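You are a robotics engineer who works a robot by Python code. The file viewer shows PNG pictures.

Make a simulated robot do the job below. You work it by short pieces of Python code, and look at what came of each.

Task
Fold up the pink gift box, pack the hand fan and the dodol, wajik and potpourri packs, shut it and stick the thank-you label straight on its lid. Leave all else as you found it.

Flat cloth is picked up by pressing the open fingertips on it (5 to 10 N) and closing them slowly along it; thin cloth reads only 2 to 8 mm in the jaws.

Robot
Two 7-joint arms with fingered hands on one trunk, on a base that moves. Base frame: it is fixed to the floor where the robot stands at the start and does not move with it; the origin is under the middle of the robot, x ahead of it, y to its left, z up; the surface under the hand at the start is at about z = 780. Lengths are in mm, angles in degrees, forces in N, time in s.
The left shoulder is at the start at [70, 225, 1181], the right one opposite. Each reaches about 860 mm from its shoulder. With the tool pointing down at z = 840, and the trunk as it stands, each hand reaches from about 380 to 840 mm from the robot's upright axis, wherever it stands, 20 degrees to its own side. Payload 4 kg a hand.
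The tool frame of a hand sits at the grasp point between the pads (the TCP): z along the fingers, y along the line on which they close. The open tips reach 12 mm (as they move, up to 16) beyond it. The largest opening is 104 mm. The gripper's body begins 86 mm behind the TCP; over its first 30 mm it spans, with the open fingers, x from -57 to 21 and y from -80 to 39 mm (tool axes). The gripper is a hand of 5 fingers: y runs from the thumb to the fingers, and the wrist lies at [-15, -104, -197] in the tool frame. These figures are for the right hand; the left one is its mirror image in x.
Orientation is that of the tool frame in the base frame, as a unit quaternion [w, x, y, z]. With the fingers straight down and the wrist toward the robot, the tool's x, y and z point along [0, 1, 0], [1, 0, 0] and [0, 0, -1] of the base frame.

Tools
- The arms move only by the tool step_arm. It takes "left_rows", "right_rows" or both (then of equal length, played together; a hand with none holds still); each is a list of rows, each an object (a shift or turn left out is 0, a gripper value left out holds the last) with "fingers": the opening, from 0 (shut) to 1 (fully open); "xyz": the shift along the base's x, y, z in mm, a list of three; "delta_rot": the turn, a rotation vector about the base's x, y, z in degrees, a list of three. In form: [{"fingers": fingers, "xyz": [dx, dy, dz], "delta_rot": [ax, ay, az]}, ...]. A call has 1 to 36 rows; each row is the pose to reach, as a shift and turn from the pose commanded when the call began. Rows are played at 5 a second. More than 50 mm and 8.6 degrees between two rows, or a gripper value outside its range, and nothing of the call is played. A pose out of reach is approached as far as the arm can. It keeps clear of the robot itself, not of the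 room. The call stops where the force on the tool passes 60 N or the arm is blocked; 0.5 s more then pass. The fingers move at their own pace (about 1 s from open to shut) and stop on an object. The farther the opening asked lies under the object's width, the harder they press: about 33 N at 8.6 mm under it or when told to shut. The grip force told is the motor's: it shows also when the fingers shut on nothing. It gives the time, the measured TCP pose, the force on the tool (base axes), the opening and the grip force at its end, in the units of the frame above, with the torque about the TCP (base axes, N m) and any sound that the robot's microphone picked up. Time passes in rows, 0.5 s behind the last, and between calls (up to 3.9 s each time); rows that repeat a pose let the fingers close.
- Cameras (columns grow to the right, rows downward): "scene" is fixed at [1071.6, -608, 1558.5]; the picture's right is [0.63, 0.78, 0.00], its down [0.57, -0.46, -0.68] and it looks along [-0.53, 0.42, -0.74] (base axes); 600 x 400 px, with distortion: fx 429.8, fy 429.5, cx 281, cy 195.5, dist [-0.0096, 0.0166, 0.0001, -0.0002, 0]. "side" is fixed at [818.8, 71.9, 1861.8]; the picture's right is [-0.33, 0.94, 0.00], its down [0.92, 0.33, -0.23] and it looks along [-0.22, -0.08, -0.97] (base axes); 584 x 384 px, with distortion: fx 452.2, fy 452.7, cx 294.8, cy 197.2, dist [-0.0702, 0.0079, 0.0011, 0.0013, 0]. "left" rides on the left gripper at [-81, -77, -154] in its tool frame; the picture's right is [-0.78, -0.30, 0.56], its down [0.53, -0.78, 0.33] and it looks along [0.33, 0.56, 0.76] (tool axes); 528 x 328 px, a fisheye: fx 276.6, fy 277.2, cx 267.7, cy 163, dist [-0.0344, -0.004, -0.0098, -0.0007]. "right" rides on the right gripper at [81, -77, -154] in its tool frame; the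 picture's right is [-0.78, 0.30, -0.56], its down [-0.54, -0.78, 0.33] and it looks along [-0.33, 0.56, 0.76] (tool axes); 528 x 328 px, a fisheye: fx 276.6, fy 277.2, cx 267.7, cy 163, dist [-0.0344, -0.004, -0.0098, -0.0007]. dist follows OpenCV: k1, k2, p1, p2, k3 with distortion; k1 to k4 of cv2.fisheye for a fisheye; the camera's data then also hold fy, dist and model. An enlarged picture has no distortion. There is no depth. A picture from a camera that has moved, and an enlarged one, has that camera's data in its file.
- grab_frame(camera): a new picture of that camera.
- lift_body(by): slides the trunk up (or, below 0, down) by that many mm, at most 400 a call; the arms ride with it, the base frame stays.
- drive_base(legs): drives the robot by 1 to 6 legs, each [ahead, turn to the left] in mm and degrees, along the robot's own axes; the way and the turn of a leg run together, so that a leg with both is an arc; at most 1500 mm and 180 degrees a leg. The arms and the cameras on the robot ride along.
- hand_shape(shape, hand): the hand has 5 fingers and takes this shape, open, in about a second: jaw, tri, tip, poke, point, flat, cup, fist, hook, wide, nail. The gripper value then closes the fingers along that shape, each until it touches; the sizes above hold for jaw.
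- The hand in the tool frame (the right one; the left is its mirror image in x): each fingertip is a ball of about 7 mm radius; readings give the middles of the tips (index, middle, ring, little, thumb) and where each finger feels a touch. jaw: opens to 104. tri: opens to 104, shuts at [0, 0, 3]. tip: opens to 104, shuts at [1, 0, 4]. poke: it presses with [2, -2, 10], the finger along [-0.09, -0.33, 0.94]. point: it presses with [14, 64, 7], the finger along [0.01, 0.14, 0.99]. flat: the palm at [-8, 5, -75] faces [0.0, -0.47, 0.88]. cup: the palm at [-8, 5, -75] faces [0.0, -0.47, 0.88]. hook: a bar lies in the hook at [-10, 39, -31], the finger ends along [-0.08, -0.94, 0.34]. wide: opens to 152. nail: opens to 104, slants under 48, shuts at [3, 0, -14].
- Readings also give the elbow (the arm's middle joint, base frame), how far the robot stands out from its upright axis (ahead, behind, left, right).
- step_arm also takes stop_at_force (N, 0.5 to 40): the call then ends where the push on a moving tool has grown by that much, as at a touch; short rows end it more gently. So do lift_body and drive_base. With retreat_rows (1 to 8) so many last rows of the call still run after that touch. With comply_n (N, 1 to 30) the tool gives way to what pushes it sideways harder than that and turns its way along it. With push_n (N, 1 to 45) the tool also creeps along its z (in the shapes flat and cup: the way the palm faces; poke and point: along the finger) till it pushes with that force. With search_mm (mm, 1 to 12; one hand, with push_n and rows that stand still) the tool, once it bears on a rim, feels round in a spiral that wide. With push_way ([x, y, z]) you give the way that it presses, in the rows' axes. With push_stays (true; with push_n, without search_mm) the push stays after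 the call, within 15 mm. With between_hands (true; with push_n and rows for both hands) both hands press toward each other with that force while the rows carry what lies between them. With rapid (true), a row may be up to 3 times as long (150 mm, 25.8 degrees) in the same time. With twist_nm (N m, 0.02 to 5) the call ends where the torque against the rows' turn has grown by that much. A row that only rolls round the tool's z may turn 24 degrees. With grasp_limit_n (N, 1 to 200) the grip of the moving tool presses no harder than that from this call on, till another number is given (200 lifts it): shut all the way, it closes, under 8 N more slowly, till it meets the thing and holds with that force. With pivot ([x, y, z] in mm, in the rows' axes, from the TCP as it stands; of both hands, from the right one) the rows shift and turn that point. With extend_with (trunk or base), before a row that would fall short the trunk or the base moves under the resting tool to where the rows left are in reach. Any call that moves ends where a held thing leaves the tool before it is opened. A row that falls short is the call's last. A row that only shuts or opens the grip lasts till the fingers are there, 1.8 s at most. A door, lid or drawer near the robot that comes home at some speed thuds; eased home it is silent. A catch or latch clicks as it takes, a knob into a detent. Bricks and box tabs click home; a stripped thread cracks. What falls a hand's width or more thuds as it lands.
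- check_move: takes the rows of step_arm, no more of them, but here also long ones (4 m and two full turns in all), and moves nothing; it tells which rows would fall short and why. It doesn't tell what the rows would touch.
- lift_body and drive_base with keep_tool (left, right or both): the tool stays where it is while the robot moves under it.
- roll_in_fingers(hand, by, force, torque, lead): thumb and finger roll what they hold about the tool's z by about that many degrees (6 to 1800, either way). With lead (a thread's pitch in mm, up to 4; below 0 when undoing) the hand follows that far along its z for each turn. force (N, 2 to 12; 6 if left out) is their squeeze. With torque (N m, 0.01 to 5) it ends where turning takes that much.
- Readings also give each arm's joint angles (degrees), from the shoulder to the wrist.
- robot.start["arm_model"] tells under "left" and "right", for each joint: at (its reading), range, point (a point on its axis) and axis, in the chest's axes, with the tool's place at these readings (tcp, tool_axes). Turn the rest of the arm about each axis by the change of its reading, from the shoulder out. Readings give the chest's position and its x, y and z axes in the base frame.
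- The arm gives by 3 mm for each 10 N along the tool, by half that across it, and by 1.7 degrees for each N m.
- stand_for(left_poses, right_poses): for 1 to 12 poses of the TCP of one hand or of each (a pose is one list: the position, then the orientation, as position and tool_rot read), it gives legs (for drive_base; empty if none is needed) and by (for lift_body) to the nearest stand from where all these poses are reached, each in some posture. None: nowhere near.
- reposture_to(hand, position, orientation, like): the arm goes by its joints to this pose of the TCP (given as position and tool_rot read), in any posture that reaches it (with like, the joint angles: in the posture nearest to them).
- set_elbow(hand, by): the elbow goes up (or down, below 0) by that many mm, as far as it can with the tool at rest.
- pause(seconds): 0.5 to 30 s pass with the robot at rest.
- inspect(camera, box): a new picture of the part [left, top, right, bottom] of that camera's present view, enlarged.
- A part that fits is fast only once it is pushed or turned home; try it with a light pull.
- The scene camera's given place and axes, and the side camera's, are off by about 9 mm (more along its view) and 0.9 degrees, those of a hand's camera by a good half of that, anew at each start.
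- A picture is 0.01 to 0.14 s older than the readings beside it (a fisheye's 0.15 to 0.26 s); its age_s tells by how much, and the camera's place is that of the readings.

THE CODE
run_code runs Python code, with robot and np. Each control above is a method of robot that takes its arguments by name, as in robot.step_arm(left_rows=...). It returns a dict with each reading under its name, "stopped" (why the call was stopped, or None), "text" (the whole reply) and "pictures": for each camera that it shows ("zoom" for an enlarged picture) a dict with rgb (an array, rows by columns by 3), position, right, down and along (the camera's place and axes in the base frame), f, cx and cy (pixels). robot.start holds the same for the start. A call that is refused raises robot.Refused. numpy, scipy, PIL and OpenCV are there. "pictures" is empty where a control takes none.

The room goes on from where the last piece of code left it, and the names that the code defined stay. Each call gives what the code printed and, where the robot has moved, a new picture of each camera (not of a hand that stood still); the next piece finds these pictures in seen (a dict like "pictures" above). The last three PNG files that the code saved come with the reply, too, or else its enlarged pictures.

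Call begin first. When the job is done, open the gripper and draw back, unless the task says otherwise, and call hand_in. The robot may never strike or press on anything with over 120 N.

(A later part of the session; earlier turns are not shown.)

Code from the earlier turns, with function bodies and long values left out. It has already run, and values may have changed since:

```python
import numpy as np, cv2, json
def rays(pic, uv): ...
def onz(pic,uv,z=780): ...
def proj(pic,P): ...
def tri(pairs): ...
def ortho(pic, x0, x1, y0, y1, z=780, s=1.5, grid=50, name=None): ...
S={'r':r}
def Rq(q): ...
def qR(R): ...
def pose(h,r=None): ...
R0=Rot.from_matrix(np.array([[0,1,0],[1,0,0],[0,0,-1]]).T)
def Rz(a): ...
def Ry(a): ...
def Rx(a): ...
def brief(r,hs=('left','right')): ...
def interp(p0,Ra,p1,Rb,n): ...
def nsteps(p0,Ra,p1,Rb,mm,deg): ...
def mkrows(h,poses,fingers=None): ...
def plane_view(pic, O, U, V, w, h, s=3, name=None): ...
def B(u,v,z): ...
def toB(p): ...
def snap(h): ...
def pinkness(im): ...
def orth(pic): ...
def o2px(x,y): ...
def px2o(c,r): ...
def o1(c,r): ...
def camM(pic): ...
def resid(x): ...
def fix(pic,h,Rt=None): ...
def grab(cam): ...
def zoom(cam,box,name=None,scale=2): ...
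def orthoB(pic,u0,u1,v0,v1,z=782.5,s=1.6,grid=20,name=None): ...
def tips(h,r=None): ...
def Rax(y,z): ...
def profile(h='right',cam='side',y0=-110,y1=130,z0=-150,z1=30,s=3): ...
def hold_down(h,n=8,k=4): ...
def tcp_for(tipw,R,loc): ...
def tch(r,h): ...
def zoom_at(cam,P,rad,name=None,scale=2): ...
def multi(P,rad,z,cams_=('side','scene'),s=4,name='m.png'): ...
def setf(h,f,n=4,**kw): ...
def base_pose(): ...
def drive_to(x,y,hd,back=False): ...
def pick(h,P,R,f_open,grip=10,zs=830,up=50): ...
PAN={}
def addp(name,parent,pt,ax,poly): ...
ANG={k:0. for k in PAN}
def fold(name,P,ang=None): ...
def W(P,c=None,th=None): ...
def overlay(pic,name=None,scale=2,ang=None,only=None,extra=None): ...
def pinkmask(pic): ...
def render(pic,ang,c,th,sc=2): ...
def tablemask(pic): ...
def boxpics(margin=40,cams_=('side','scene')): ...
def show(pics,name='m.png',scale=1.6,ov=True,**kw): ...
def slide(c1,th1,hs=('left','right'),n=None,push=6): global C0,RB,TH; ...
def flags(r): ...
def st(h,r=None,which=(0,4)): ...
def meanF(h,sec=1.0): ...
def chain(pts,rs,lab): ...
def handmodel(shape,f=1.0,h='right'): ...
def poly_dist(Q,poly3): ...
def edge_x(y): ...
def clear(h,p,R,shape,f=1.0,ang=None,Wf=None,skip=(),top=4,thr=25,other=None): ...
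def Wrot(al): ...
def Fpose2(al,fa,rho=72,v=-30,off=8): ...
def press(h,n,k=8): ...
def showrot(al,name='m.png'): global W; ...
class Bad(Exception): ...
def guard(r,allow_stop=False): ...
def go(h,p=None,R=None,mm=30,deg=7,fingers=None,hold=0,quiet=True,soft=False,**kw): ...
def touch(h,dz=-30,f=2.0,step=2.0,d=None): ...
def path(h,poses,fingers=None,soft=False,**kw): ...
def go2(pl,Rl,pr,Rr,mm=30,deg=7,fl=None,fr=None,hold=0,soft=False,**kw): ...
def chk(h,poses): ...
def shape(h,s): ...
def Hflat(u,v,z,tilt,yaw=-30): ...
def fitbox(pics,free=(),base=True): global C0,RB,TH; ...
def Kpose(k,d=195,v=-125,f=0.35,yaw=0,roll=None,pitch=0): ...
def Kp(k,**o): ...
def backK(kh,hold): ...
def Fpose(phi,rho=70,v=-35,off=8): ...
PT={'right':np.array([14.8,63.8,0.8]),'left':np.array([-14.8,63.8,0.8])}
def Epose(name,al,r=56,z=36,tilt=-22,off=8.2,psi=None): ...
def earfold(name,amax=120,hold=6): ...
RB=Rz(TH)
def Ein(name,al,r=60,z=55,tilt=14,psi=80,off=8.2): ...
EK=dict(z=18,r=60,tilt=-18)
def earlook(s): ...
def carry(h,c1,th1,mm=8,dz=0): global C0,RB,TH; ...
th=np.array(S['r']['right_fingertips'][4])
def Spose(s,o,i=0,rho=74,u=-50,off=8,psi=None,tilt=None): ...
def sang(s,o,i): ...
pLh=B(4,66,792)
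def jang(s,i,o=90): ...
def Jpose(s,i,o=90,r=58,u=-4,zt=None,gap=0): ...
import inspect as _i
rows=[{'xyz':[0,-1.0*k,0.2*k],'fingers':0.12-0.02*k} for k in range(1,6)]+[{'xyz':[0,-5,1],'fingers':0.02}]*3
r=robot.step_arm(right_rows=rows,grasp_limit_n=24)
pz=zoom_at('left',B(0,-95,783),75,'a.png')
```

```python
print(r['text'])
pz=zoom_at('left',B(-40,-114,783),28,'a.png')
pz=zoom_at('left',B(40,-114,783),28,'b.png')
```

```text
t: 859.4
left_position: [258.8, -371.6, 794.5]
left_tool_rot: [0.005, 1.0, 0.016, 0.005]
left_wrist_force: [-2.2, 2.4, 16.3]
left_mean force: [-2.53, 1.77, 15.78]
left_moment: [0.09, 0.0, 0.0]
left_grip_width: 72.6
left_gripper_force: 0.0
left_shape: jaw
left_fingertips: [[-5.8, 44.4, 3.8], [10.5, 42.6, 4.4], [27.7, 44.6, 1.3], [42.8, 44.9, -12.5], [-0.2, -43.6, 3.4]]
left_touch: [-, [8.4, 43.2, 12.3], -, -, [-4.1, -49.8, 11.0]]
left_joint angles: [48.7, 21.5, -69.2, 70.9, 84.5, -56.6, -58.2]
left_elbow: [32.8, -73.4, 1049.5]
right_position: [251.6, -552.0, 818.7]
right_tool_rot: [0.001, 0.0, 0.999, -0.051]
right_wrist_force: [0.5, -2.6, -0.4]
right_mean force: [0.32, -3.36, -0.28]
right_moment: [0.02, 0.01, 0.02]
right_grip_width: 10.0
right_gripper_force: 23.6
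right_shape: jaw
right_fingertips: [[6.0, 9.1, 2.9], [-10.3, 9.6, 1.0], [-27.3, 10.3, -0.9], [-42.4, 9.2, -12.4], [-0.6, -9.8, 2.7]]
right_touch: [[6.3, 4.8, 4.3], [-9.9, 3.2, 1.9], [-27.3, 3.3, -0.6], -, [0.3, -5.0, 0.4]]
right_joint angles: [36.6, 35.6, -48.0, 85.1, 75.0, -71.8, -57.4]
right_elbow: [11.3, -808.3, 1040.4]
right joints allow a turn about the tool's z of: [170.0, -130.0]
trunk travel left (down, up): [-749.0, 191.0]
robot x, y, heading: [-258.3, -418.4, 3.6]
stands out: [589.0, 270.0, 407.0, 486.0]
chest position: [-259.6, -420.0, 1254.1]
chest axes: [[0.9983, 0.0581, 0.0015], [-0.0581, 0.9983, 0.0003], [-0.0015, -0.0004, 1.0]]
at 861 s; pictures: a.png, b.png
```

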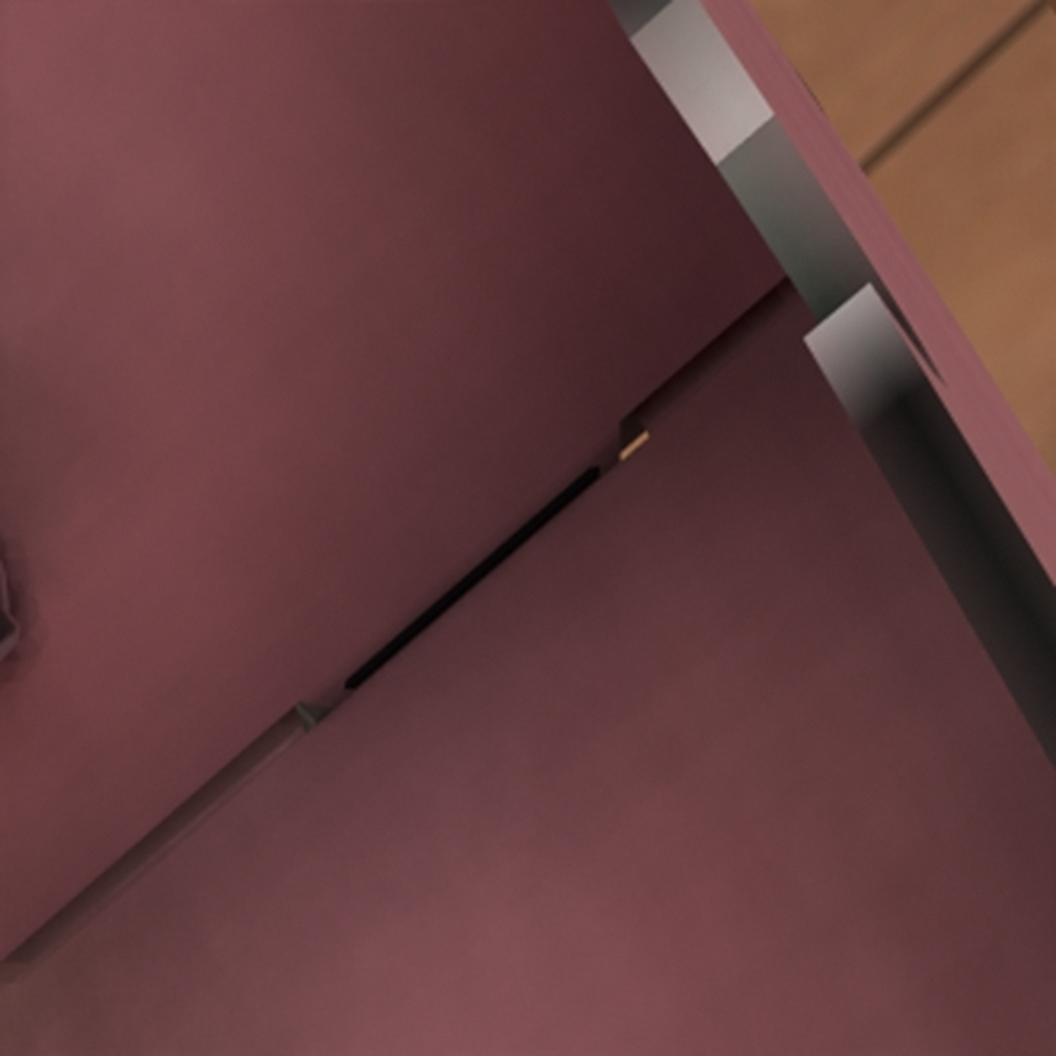

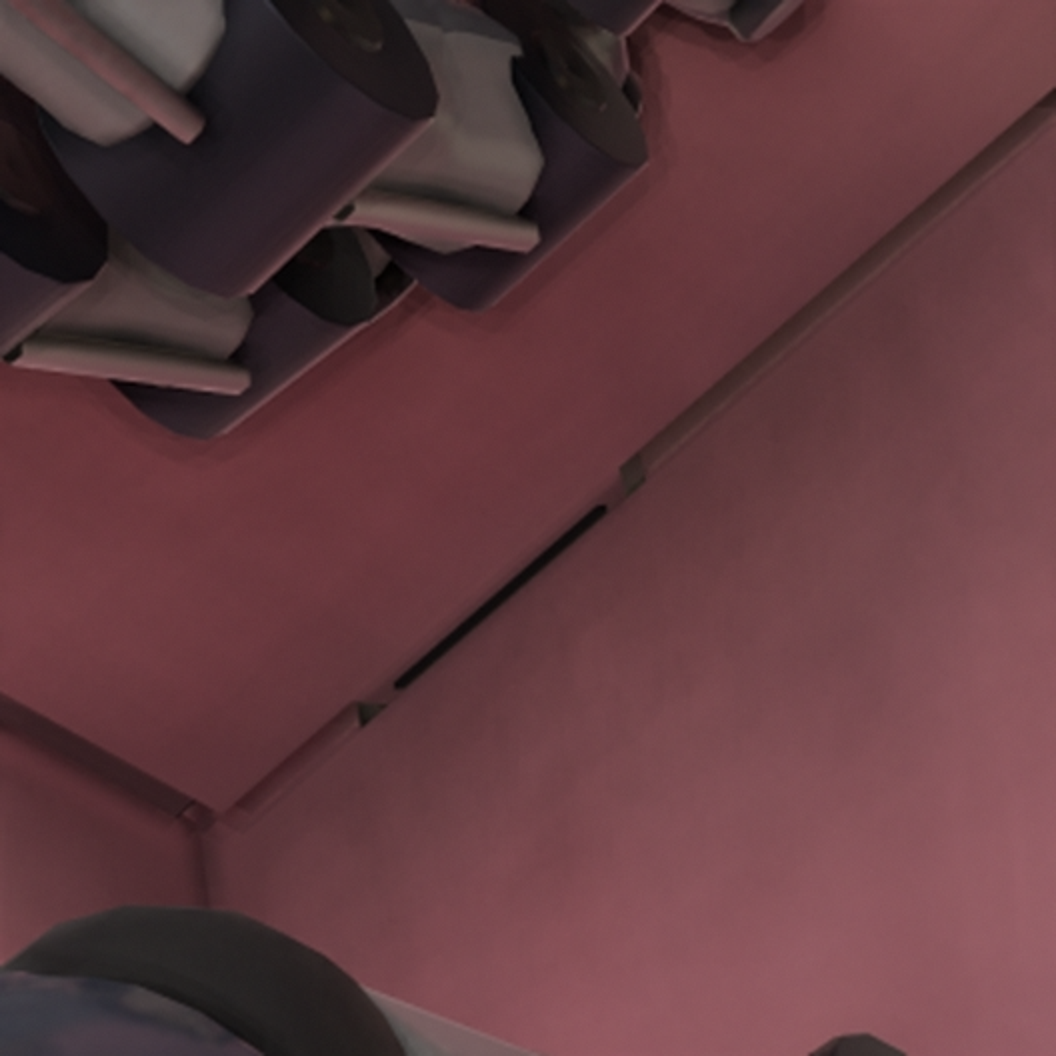

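```python
rows=[{'xyz':[0,-0.3*k,-0.7*k]} for k in range(1,6)]+[{'xyz':[0,-1.5,-3.5]}]*3
r=robot.step_arm(right_rows=rows,grasp_limit_n=24);S['r']=r;st('right')
print(meanF('right',4),meanF('left'),flags(S['r']))
pz=zoom_at('left',B(-40,-114,783),28,'a.png')
```

```text
right tcp [  -2.8 -117.7  818.8] tips [[-10.5, -108.8, 813.9], [-2.1, -127.7, 817.1]] F [ 0.1 -2.2  5.1] touch [[7.4, 3.8, 2.9], [-11.4, 4.3, 1.4], [-26.9, 4.0, -0.6], [-42.5, 2.4, -11.4], [0.2, -4.7, 2.6]] w 7.8  
[-0.69 -1.82  5.04] [-1.    0.7  14.34] []
at 868 s; pictures: scene, side, a.png
```

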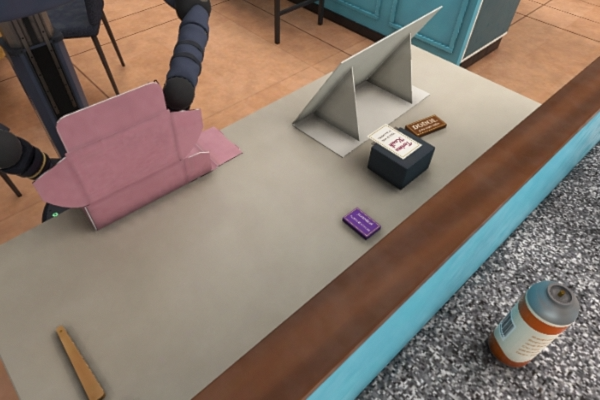

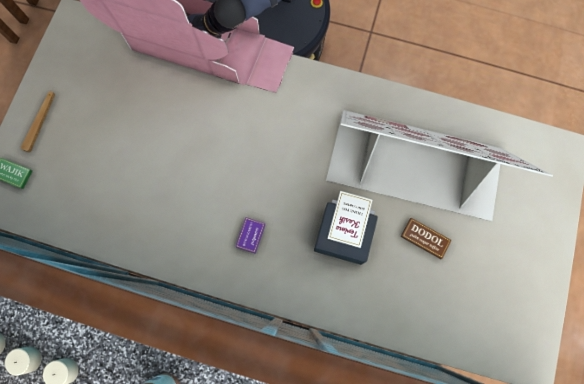

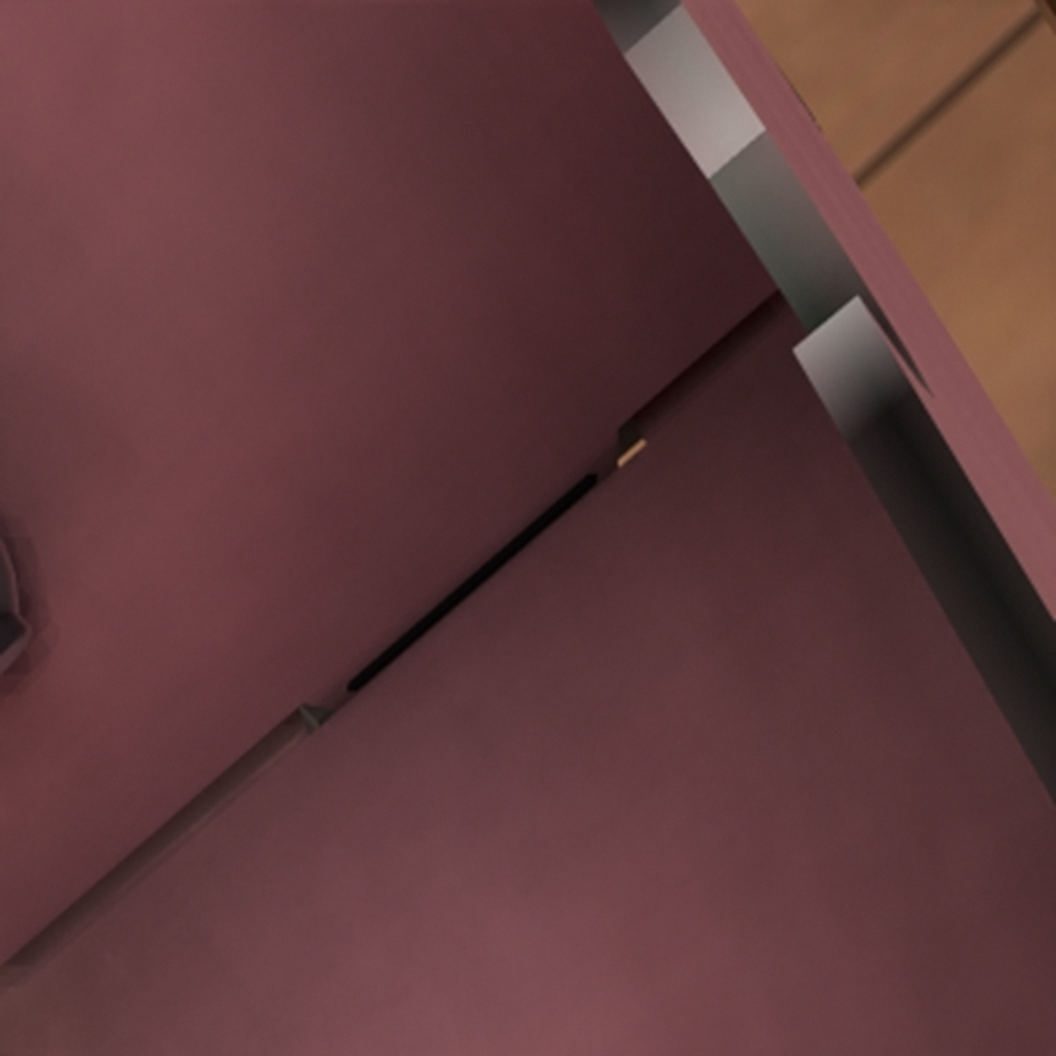

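```python
rows=[{'xyz':[0,0.5,2.5],'fingers':0.06},{'xyz':[0,0.5,3],'fingers':0.12},{'xyz':[0,0.5,3],'fingers':0.2},{'xyz':[0,0.5,3],'fingers':0.3},{'xyz':[0,0.5,3],'fingers':0.4},{'xyz':[0,0.5,3],'fingers':0.4}]
r=robot.step_arm(right_rows=rows);S['r']=r;st('right')
print(meanF('right',2),meanF('left'),flags(S['r']))
pz=zoom_at('left',B(0,-95,783),75,'a.png')
pz=zoom_at('right',B(-30,-115,830),75,'b.png')
```

```text
right tcp [  -1.8 -117.3  818.4] tips [[-7.7, -90.0, 811.4], [-1.4, -146.3, 819.1]] F [-1.   0.6 -0.4] touch None w 43.2  ['heard: click, click']
[ 0.01 -0.08 -0.04] [-1.54  0.65 15.17] []
at 874 s; pictures: scene, right, side, a.png, b.png
```

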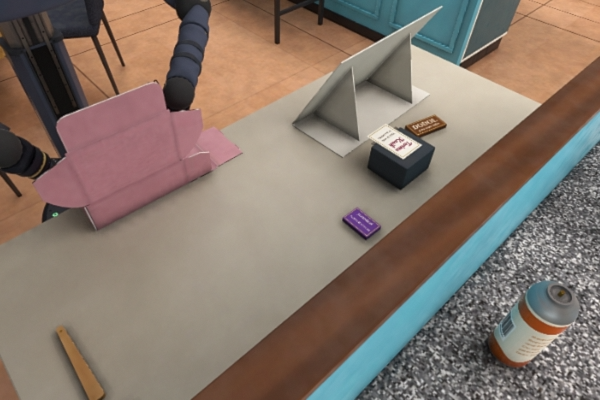

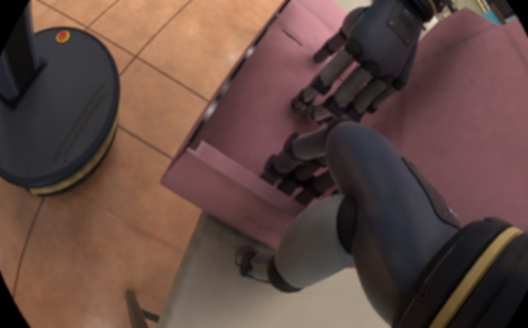

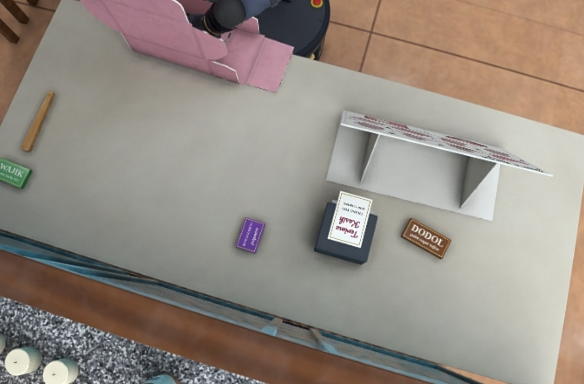

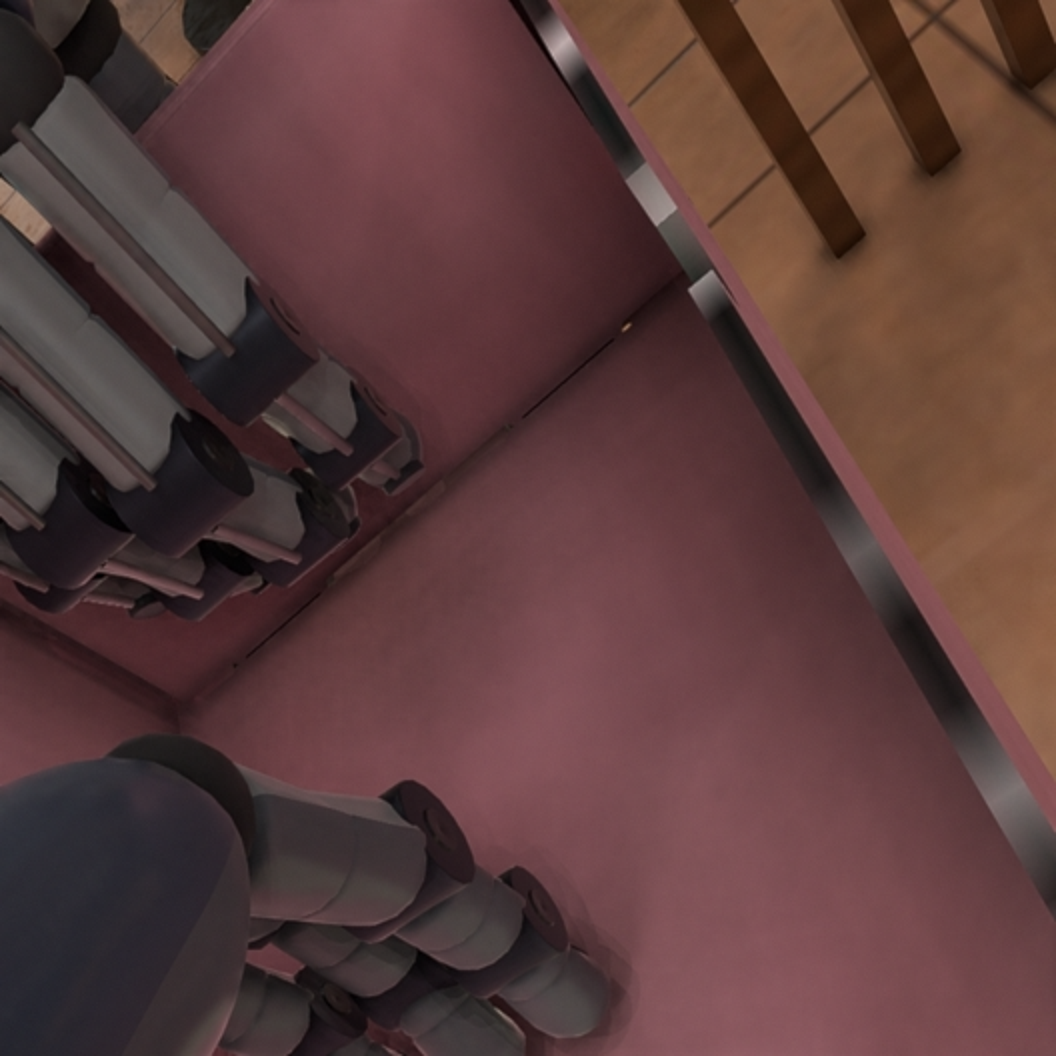

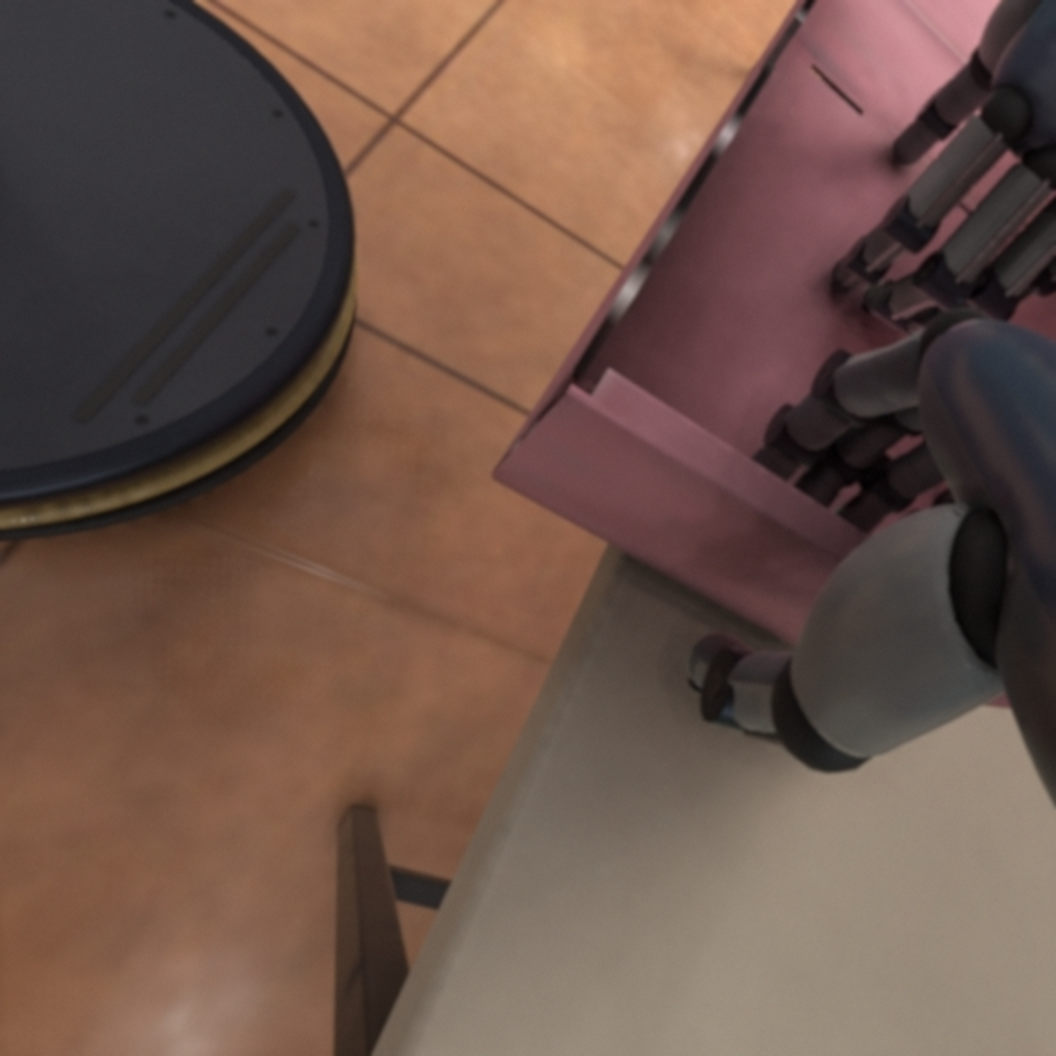

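```python
p,R=pose('right')
go('right',p+[0,0,110],R,mm=20);st('right')
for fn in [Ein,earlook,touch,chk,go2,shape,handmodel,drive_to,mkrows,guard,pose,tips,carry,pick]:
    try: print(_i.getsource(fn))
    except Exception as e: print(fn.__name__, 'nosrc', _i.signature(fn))
print(EK,toB(pLh),th,PT)
for k in ['eFL','eKL','dL','lid','tuck','F','K']: print(k,PAN[k])
```

```text
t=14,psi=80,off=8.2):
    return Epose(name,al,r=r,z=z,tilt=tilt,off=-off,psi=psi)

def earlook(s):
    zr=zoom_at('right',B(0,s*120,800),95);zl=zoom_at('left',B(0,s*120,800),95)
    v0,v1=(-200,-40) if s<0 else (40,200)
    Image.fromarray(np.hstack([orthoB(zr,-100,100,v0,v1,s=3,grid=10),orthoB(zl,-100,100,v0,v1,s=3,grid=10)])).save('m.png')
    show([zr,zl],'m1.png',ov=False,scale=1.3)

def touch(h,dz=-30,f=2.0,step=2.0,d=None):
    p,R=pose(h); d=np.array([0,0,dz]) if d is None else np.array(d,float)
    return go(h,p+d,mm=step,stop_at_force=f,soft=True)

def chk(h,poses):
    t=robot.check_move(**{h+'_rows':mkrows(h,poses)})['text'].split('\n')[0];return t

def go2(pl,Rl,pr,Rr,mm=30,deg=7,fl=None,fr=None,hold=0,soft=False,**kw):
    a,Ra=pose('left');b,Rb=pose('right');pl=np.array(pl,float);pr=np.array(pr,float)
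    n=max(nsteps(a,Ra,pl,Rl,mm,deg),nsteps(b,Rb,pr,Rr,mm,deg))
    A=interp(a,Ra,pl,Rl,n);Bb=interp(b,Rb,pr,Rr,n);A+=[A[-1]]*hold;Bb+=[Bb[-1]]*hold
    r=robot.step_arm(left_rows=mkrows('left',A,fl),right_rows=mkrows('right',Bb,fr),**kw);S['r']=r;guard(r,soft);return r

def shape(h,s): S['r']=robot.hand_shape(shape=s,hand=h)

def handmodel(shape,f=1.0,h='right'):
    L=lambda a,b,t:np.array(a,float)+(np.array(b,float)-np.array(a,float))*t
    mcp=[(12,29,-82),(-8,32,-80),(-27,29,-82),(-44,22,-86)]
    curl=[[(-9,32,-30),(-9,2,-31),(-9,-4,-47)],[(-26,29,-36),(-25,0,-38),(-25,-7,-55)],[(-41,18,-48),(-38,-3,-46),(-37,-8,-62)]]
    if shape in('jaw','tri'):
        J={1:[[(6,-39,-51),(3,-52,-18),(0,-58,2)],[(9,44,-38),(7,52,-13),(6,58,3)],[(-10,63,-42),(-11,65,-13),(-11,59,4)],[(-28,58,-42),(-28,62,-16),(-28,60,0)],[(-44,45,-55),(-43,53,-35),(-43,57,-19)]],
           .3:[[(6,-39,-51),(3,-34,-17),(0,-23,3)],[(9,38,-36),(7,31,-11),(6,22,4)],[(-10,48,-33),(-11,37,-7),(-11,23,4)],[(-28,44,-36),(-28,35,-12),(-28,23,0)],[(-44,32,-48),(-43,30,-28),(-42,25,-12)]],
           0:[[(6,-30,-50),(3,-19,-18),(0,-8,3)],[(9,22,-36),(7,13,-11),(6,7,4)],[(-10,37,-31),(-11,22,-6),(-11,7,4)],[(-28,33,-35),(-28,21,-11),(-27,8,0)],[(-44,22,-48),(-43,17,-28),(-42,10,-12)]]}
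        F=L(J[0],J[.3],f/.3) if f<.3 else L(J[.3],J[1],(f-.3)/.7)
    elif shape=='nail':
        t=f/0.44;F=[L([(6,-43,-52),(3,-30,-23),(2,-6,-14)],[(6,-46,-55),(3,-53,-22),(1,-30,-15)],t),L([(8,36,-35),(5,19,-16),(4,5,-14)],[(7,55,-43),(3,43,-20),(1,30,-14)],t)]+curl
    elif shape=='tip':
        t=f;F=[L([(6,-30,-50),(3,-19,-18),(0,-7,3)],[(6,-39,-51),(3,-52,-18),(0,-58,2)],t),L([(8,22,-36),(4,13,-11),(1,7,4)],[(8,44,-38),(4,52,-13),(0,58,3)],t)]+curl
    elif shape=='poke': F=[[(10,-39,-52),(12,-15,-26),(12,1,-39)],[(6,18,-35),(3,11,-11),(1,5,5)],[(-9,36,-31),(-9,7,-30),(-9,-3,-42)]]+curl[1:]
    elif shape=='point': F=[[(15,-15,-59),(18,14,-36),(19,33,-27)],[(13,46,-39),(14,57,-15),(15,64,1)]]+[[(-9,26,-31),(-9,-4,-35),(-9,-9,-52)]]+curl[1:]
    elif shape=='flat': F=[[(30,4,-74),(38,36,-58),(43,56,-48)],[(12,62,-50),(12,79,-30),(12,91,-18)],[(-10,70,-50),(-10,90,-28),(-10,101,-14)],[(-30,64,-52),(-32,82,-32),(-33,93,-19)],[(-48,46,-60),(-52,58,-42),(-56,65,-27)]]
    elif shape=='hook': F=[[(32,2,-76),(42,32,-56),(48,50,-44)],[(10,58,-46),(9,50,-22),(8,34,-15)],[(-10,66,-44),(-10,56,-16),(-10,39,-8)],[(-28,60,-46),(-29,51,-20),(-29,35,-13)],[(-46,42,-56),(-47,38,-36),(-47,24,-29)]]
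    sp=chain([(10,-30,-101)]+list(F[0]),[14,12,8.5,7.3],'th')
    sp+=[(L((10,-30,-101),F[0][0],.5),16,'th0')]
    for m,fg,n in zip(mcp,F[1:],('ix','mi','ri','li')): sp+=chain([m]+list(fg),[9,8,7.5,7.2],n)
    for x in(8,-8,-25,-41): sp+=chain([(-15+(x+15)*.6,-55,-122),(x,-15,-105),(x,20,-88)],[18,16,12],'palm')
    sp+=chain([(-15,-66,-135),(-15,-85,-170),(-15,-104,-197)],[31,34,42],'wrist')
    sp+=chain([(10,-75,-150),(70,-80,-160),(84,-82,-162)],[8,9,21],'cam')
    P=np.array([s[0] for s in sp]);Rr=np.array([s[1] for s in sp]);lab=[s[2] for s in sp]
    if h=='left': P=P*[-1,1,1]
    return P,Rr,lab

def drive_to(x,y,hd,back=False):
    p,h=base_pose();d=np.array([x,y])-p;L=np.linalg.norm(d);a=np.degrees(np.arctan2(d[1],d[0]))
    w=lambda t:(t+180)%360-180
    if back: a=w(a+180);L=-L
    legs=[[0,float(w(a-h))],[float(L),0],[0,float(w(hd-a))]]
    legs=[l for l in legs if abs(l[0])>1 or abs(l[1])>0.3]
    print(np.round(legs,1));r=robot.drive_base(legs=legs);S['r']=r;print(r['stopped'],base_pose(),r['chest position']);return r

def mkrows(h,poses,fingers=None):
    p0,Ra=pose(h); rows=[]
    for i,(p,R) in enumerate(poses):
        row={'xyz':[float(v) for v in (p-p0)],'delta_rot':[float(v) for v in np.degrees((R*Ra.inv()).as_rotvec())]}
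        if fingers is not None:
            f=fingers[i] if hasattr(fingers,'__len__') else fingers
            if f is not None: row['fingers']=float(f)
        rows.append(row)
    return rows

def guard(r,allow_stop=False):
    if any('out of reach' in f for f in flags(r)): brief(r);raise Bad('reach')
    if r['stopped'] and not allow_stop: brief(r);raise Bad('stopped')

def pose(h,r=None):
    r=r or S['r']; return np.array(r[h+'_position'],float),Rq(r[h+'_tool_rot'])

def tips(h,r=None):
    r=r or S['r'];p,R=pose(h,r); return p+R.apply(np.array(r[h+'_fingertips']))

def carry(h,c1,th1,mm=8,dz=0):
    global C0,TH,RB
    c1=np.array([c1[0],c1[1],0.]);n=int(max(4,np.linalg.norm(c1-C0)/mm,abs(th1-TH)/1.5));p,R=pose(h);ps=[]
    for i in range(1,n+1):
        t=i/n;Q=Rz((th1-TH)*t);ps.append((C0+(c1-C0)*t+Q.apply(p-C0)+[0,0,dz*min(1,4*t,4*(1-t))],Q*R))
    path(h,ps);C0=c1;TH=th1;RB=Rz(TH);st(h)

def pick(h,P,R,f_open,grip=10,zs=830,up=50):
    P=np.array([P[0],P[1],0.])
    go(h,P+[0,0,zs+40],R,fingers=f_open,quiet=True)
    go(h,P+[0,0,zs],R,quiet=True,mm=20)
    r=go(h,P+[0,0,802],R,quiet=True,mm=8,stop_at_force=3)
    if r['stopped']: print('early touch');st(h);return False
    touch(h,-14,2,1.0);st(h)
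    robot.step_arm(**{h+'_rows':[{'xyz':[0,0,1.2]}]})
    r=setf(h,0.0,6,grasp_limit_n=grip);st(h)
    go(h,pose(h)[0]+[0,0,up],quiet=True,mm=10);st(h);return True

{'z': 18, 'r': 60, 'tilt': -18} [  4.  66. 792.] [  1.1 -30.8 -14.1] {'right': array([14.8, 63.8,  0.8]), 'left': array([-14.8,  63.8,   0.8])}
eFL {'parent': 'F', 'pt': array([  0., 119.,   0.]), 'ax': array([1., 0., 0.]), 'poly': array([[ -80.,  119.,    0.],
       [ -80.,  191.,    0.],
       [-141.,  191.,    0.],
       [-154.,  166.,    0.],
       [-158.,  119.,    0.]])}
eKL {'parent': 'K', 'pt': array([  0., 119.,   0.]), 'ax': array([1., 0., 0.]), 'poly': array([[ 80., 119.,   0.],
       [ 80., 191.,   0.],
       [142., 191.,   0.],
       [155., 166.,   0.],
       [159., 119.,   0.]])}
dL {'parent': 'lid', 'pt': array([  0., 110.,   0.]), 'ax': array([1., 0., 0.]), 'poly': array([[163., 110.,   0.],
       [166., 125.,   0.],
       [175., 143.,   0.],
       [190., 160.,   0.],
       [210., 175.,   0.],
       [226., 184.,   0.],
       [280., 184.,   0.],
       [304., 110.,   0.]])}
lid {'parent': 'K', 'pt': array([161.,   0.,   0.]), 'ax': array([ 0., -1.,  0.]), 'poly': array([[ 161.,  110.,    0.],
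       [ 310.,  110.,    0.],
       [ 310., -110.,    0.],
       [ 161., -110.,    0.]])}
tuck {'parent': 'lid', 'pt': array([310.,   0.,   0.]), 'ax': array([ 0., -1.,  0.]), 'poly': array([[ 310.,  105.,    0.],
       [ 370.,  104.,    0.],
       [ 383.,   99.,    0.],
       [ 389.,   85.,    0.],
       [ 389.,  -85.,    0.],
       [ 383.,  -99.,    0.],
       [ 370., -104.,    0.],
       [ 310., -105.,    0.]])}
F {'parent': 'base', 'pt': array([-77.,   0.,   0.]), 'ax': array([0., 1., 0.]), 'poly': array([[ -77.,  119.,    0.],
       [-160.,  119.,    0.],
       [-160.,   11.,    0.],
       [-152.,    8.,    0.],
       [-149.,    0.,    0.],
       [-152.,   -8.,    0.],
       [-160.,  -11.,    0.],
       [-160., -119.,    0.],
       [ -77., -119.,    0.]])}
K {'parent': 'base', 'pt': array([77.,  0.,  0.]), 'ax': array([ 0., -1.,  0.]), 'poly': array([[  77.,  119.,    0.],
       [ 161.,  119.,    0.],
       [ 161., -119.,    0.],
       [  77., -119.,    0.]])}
at 876 s; pictures: scene, right, side
```

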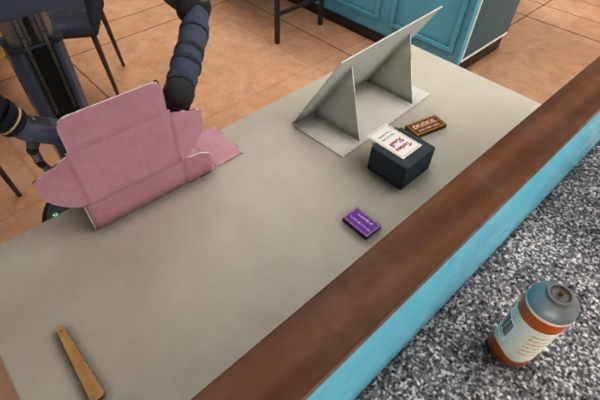

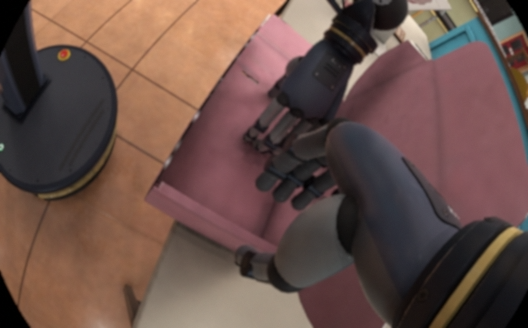

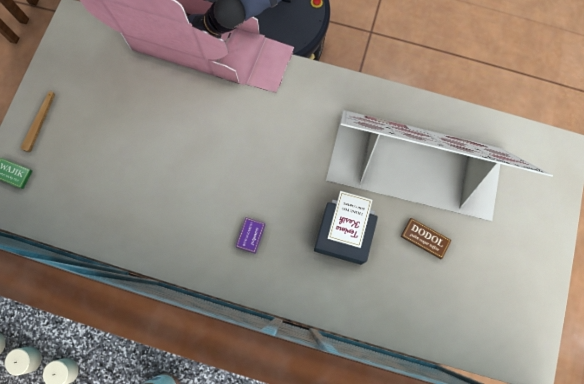

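```python
p,R=pose('left');go('left',p+[0,0,25],R,mm=10);go('left',B(-20,90,960),R,mm=25);st('left')
Rr=RB*Rz(90)*R0
go('right',B(-8,-118,900),Rr,fingers=0.4);go('right',B(-8,-118,826),Rr,mm=12);st('right')
r=setf('right',0.25,2);r=setf('right',0.12,3,grasp_limit_n=15);r=setf('right',0.0,4,grasp_limit_n=15);st('right')
carry('right',[251,-440],7.0)
r=setf('right',0.4,4);st('right')
p,R=pose('right');go('right',p+[0,0,110],R,mm=20)
pics=boxpics();fitbox(pics,free=['K','lid']);show(pics)
```

```text
left tcp [-18.4  91.9 958.8] tips [[-21.9, 48.5, 955.0], [-19.4, 135.1, 955.6]] F [-0.1  0.7  0. ] touch None w 72.4  
right tcp [  -9.7 -116.6  825. ] tips [[-15.7, -88.7, 820.8], [-9.3, -145.5, 822.9]] F [-0.3 -0.  -0.2] touch None w 43.2  
right tcp [  -9.6 -116.7  825. ] tips [[-16.0, -106.6, 821.2], [-10.4, -125.6, 823.1]] F [-0.1  0.6 -0.5] touch [[7.4, 4.7, 4.0], [-10.4, 5.4, 3.5], [-27.4, 5.3, 0.7], None, [1.1, -4.4, 2.2]] w 9.0  
right tcp [  -7.4 -116.7  825.8] tips [[-13.8, -106.5, 822.0], [-8.2, -125.6, 823.9]] F [1.  0.6 0.1] touch [[7.1, 6.2, 4.0], [-10.7, 3.7, 2.9], [-27.7, 2.7, -0.7], None, [1.0, -3.5, 1.7]] w 8.9  
right tcp [  -7.7 -116.9  825.9] tips [[-13.6, -90.6, 822.0], [-8.3, -146.1, 823.1]] F [-0.5  0.6  0.2] touch None w 39.9  
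C0 [ 263.   -437.52] TH 2.2 {'K': 90.2, 'lid': -3.6}
at 892 s; pictures: scene, right, left, side, m.png
```

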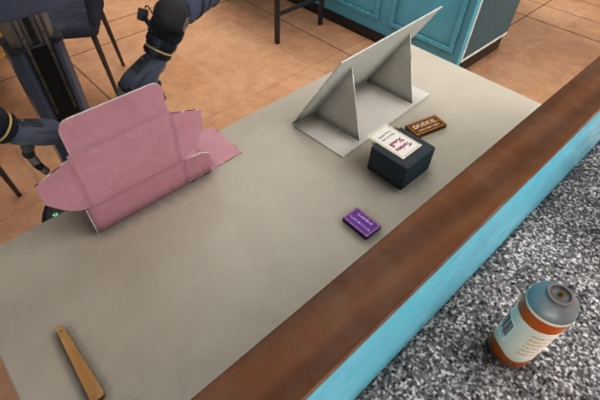

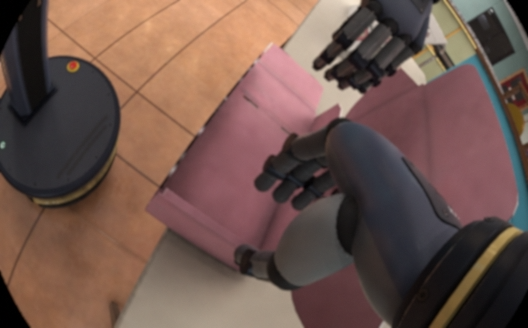

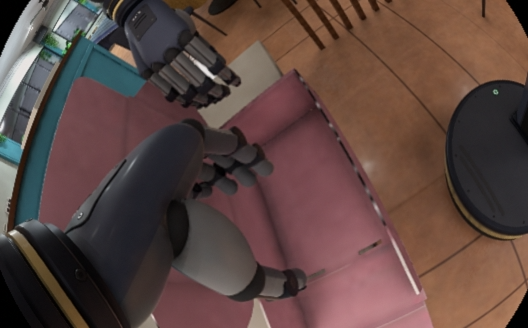

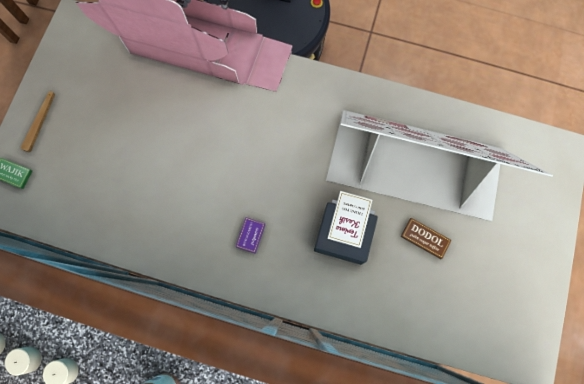

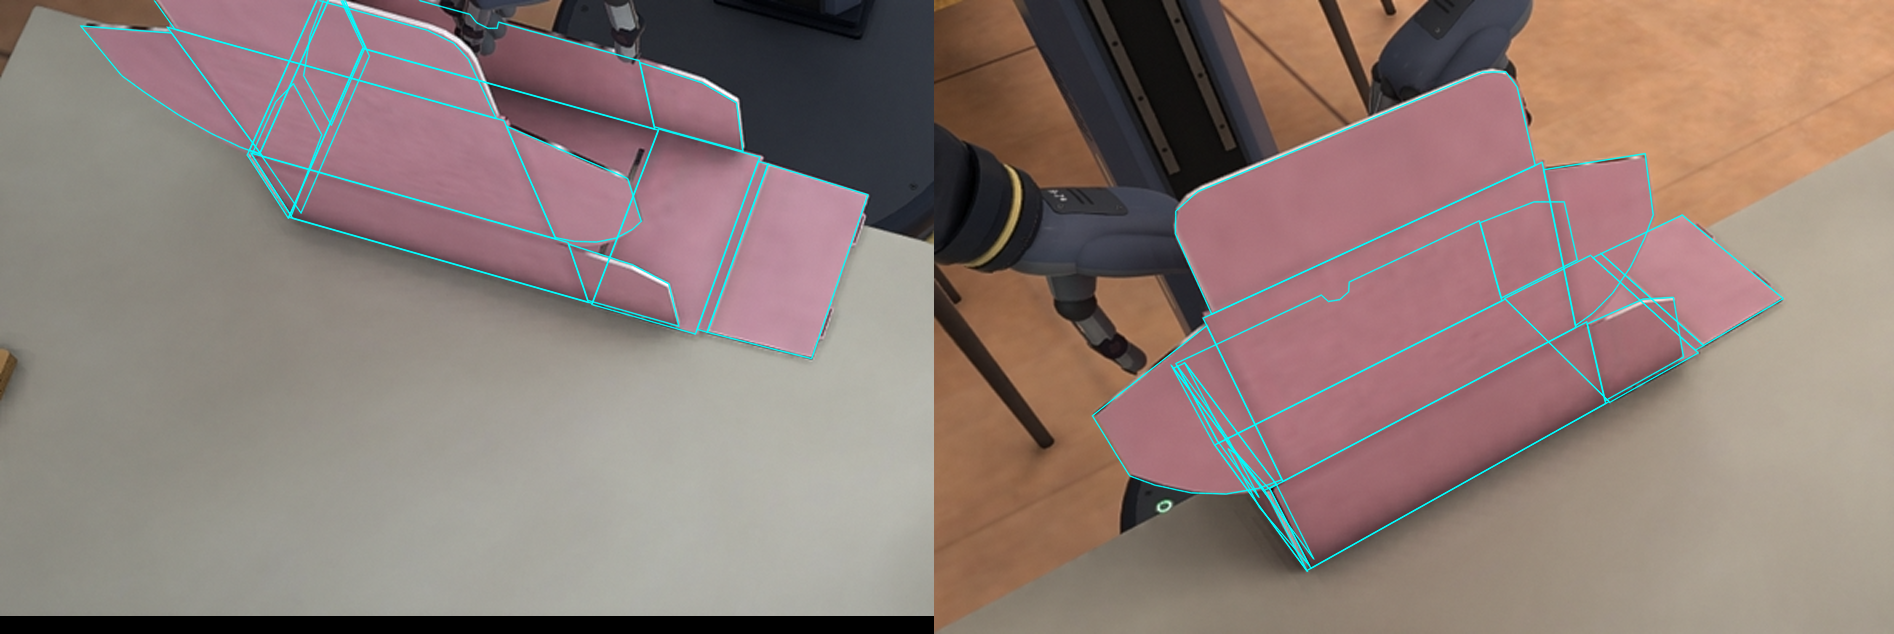

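```python
ANG['lid']=-3.0
pe,Re=Epose('eKL',0,**EK);print(toB(pe),clear('left',pe,Re,'point',skip=('ix',)))
pl,Rl=pose('left')
way=[(B(-20,230,960),Rl),(pe+RB.apply([-100,110,150]),Re),(pe+RB.apply([25,110,130]),Re),(pe+RB.apply([25,40,25]),Re),(pe+RB.apply([15,0,0]),Re)]
prev=(pl,Rl)
for w in way:
    c=min([clear('left',p,R,'point',thr=99)[0] for p,R in interp(prev[0],prev[1],w[0],w[1],8)]);print(toB(w[0]),c);prev=w
print(chk('left',way))
for nm in('eKL','eFL'):
    print(nm,chk('left',way[:2]+[Epose(nm,a,**EK) for a in(0,30,60,90,115)]))
print(chk('left',way[:1]+[Spose(1,o,i) for o,i in[(-2,0),(30,5),(60,10),(90,13),(90,68)]]+[Jpose(1,i)[:2] for i in(70,110,150,180)]))
pRh=B(14,-48,792);RRh=RB*Rz(88)*R0
print(clear('right',pRh,RRh,'jaw',0.7),chk('right',[(pRh,RRh)]))
```

```text
[107.3 237.7 781.6] [(19, 'eKL', 'thT')]
[-20. 230. 960.] (53, 'tuck', 'palm1')
Traceback (most recent call last):
  File "code98", line 8, in <module>
    c=min([clear('left',p,R,'point',thr=99)[0] for p,R in interp(prev[0],prev[1],w[0],w[1],8)]);print(toB(w[0]),c);prev=w
           ~~~~~~~~~~~~~~~~~~~~~~~~~~~~~~~~^^^
IndexError: list index out of range
at 892 s; pictures: none, as the robot has not moved
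```

```python
def wayclear(h,way,shp,f=1.0,start=None,**kw):
    prev=start or pose(h)
    for w in way:
        c=min([clear(h,p,R,shp,f,thr=999,**kw)[0] for p,R in interp(prev[0],prev[1],w[0],w[1],8)]);print(' ',toB(w[0]),c);prev=w
wayclear('left',way,'point')
print(chk('left',way))
for nm in('eKL','eFL'):
    print(nm,chk('left',way[:2]+[Epose(nm,a,**EK) for a in(0,30,60,90,115)]))
print(chk('left',way[:1]+[Spose(1,o,i) for o,i in[(-2,0),(30,5),(60,10),(90,13),(90,68)]]+[Jpose(1,i)[:2] for i in(70,110,150,180)]))
pRh=B(14,-48,792);RRh=RB*Rz(88)*R0
print(clear('right',pRh,RRh,'jaw',0.7),chk('right',[(pRh,RRh)]))
```

```text
[-20. 230. 960.] (53, 'tuck', 'palm1')
  [  7.3 347.7 931.6] (67, 'dL', 'li1')
  [132.3 347.7 911.6] (15, 'card', 'wrist0')
  [132.3 277.7 806.6] (-14, 'card', 'wristT')
  [122.3 237.7 781.6] (2, 'card', 'wristT')
left hand would fall short: row 3, 4, 5 (row 3: the arm is stretched; short by 53.0 mm and 0.0 degrees; the last pose is in reach with the trunk moved by -200.0 mm; with extend_with the robot looks for a place from which the rows are in reach)
eKL left hand would fall short: row 3, 4 (row 3: the arm is stretched; short by 73.0 mm and 0.0 degrees; another posture of the arm reaches the last pose; with extend_with the robot looks for a place from which the rows are in reach)
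eFL every row is in reach
every row is in reach
[(-3, 'base', 'miT'), (0, 'table', 'miT'), (7, 'lid', 'palm1'), (8, 'K', 'li0')] every row is in reach
at 892 s; pictures: scene, side
```

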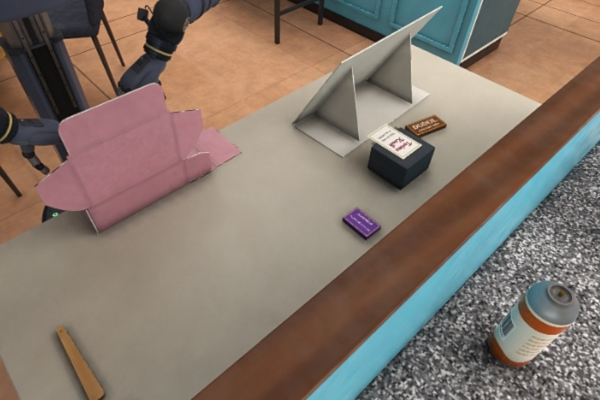

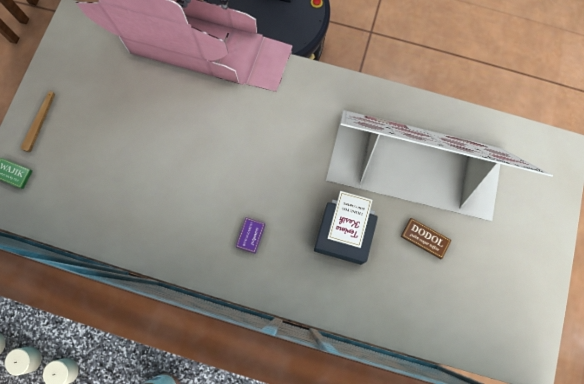

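```python
Rr=RB*Rz(90)*R0
print(clear('right',B(6,-118,822),Rr,'jaw',0.4))
go('right',B(6,-118,900),Rr,fingers=0.4);go('right',B(6,-118,822),Rr,mm=12);st('right')
r=setf('right',0.25,2);r=setf('right',0.12,3,grasp_limit_n=20);r=setf('right',0.0,4,grasp_limit_n=20);st('right')
print(chk('right',[(pose('right')[0]+[-18,-100,0],Rz(3)*Rr)]))
carry('right',[240,-537],5.0)
r=setf('right',0.4,4);st('right')
p,R=pose('right');go('right',p+[0,0,110],R,mm=20)
TH=2.5;RB=Rz(TH);C0=np.array([246,-537,0.])
pics=boxpics();fitbox(pics,free=['K','lid']);show(pics)
```

```text
[(15, 'eKR', 'thT'), (15, 'iR', 'ixT'), (16, 'dR', 'palm1'), (16, 'oR', 'thT')]
right tcp [   6.5 -118.5  823.5] tips [[0.7, -92.2, 819.6], [5.8, -147.7, 820.7]] F [ 0.6 -0.2 -0.3] touch None w 39.8  
right tcp [   6.6 -118.4  823.7] tips [[-0.4, -109.3, 820.2], [5.5, -128.5, 821.2]] F [-0.7 -0.8  0. ] touch [[6.5, 4.8, 3.8], [-11.5, 3.9, 4.1], [-27.0, 2.3, -0.2], [-42.4, 1.2, -11.9], [1.5, -4.2, 2.2]] w 1.4  
every row is in reach
right tcp [   6.8 -116.5  823.6] tips [[0.8, -107.1, 820.0], [5.5, -125.2, 820.3]] F [-1.  -0.2 -0.1] touch [[7.2, 7.1, 4.4], [-10.8, 4.8, 3.1], [-26.3, 0.7, 0.5], [-41.7, -1.2, -11.6], [0.9, -3.8, 3.1]] w 1.2  
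right tcp [   6.7 -116.2  823.9] tips [[0.9, -88.1, 819.2], [7.1, -145.5, 821.2]] F [ 0.5  0.1 -0.5] touch None w 40.8  
C0 [ 257.52 -533.56] TH -2.5 {'K': 90.6, 'lid': -3.9}
at 905 s; pictures: scene, right, side, m.png
```

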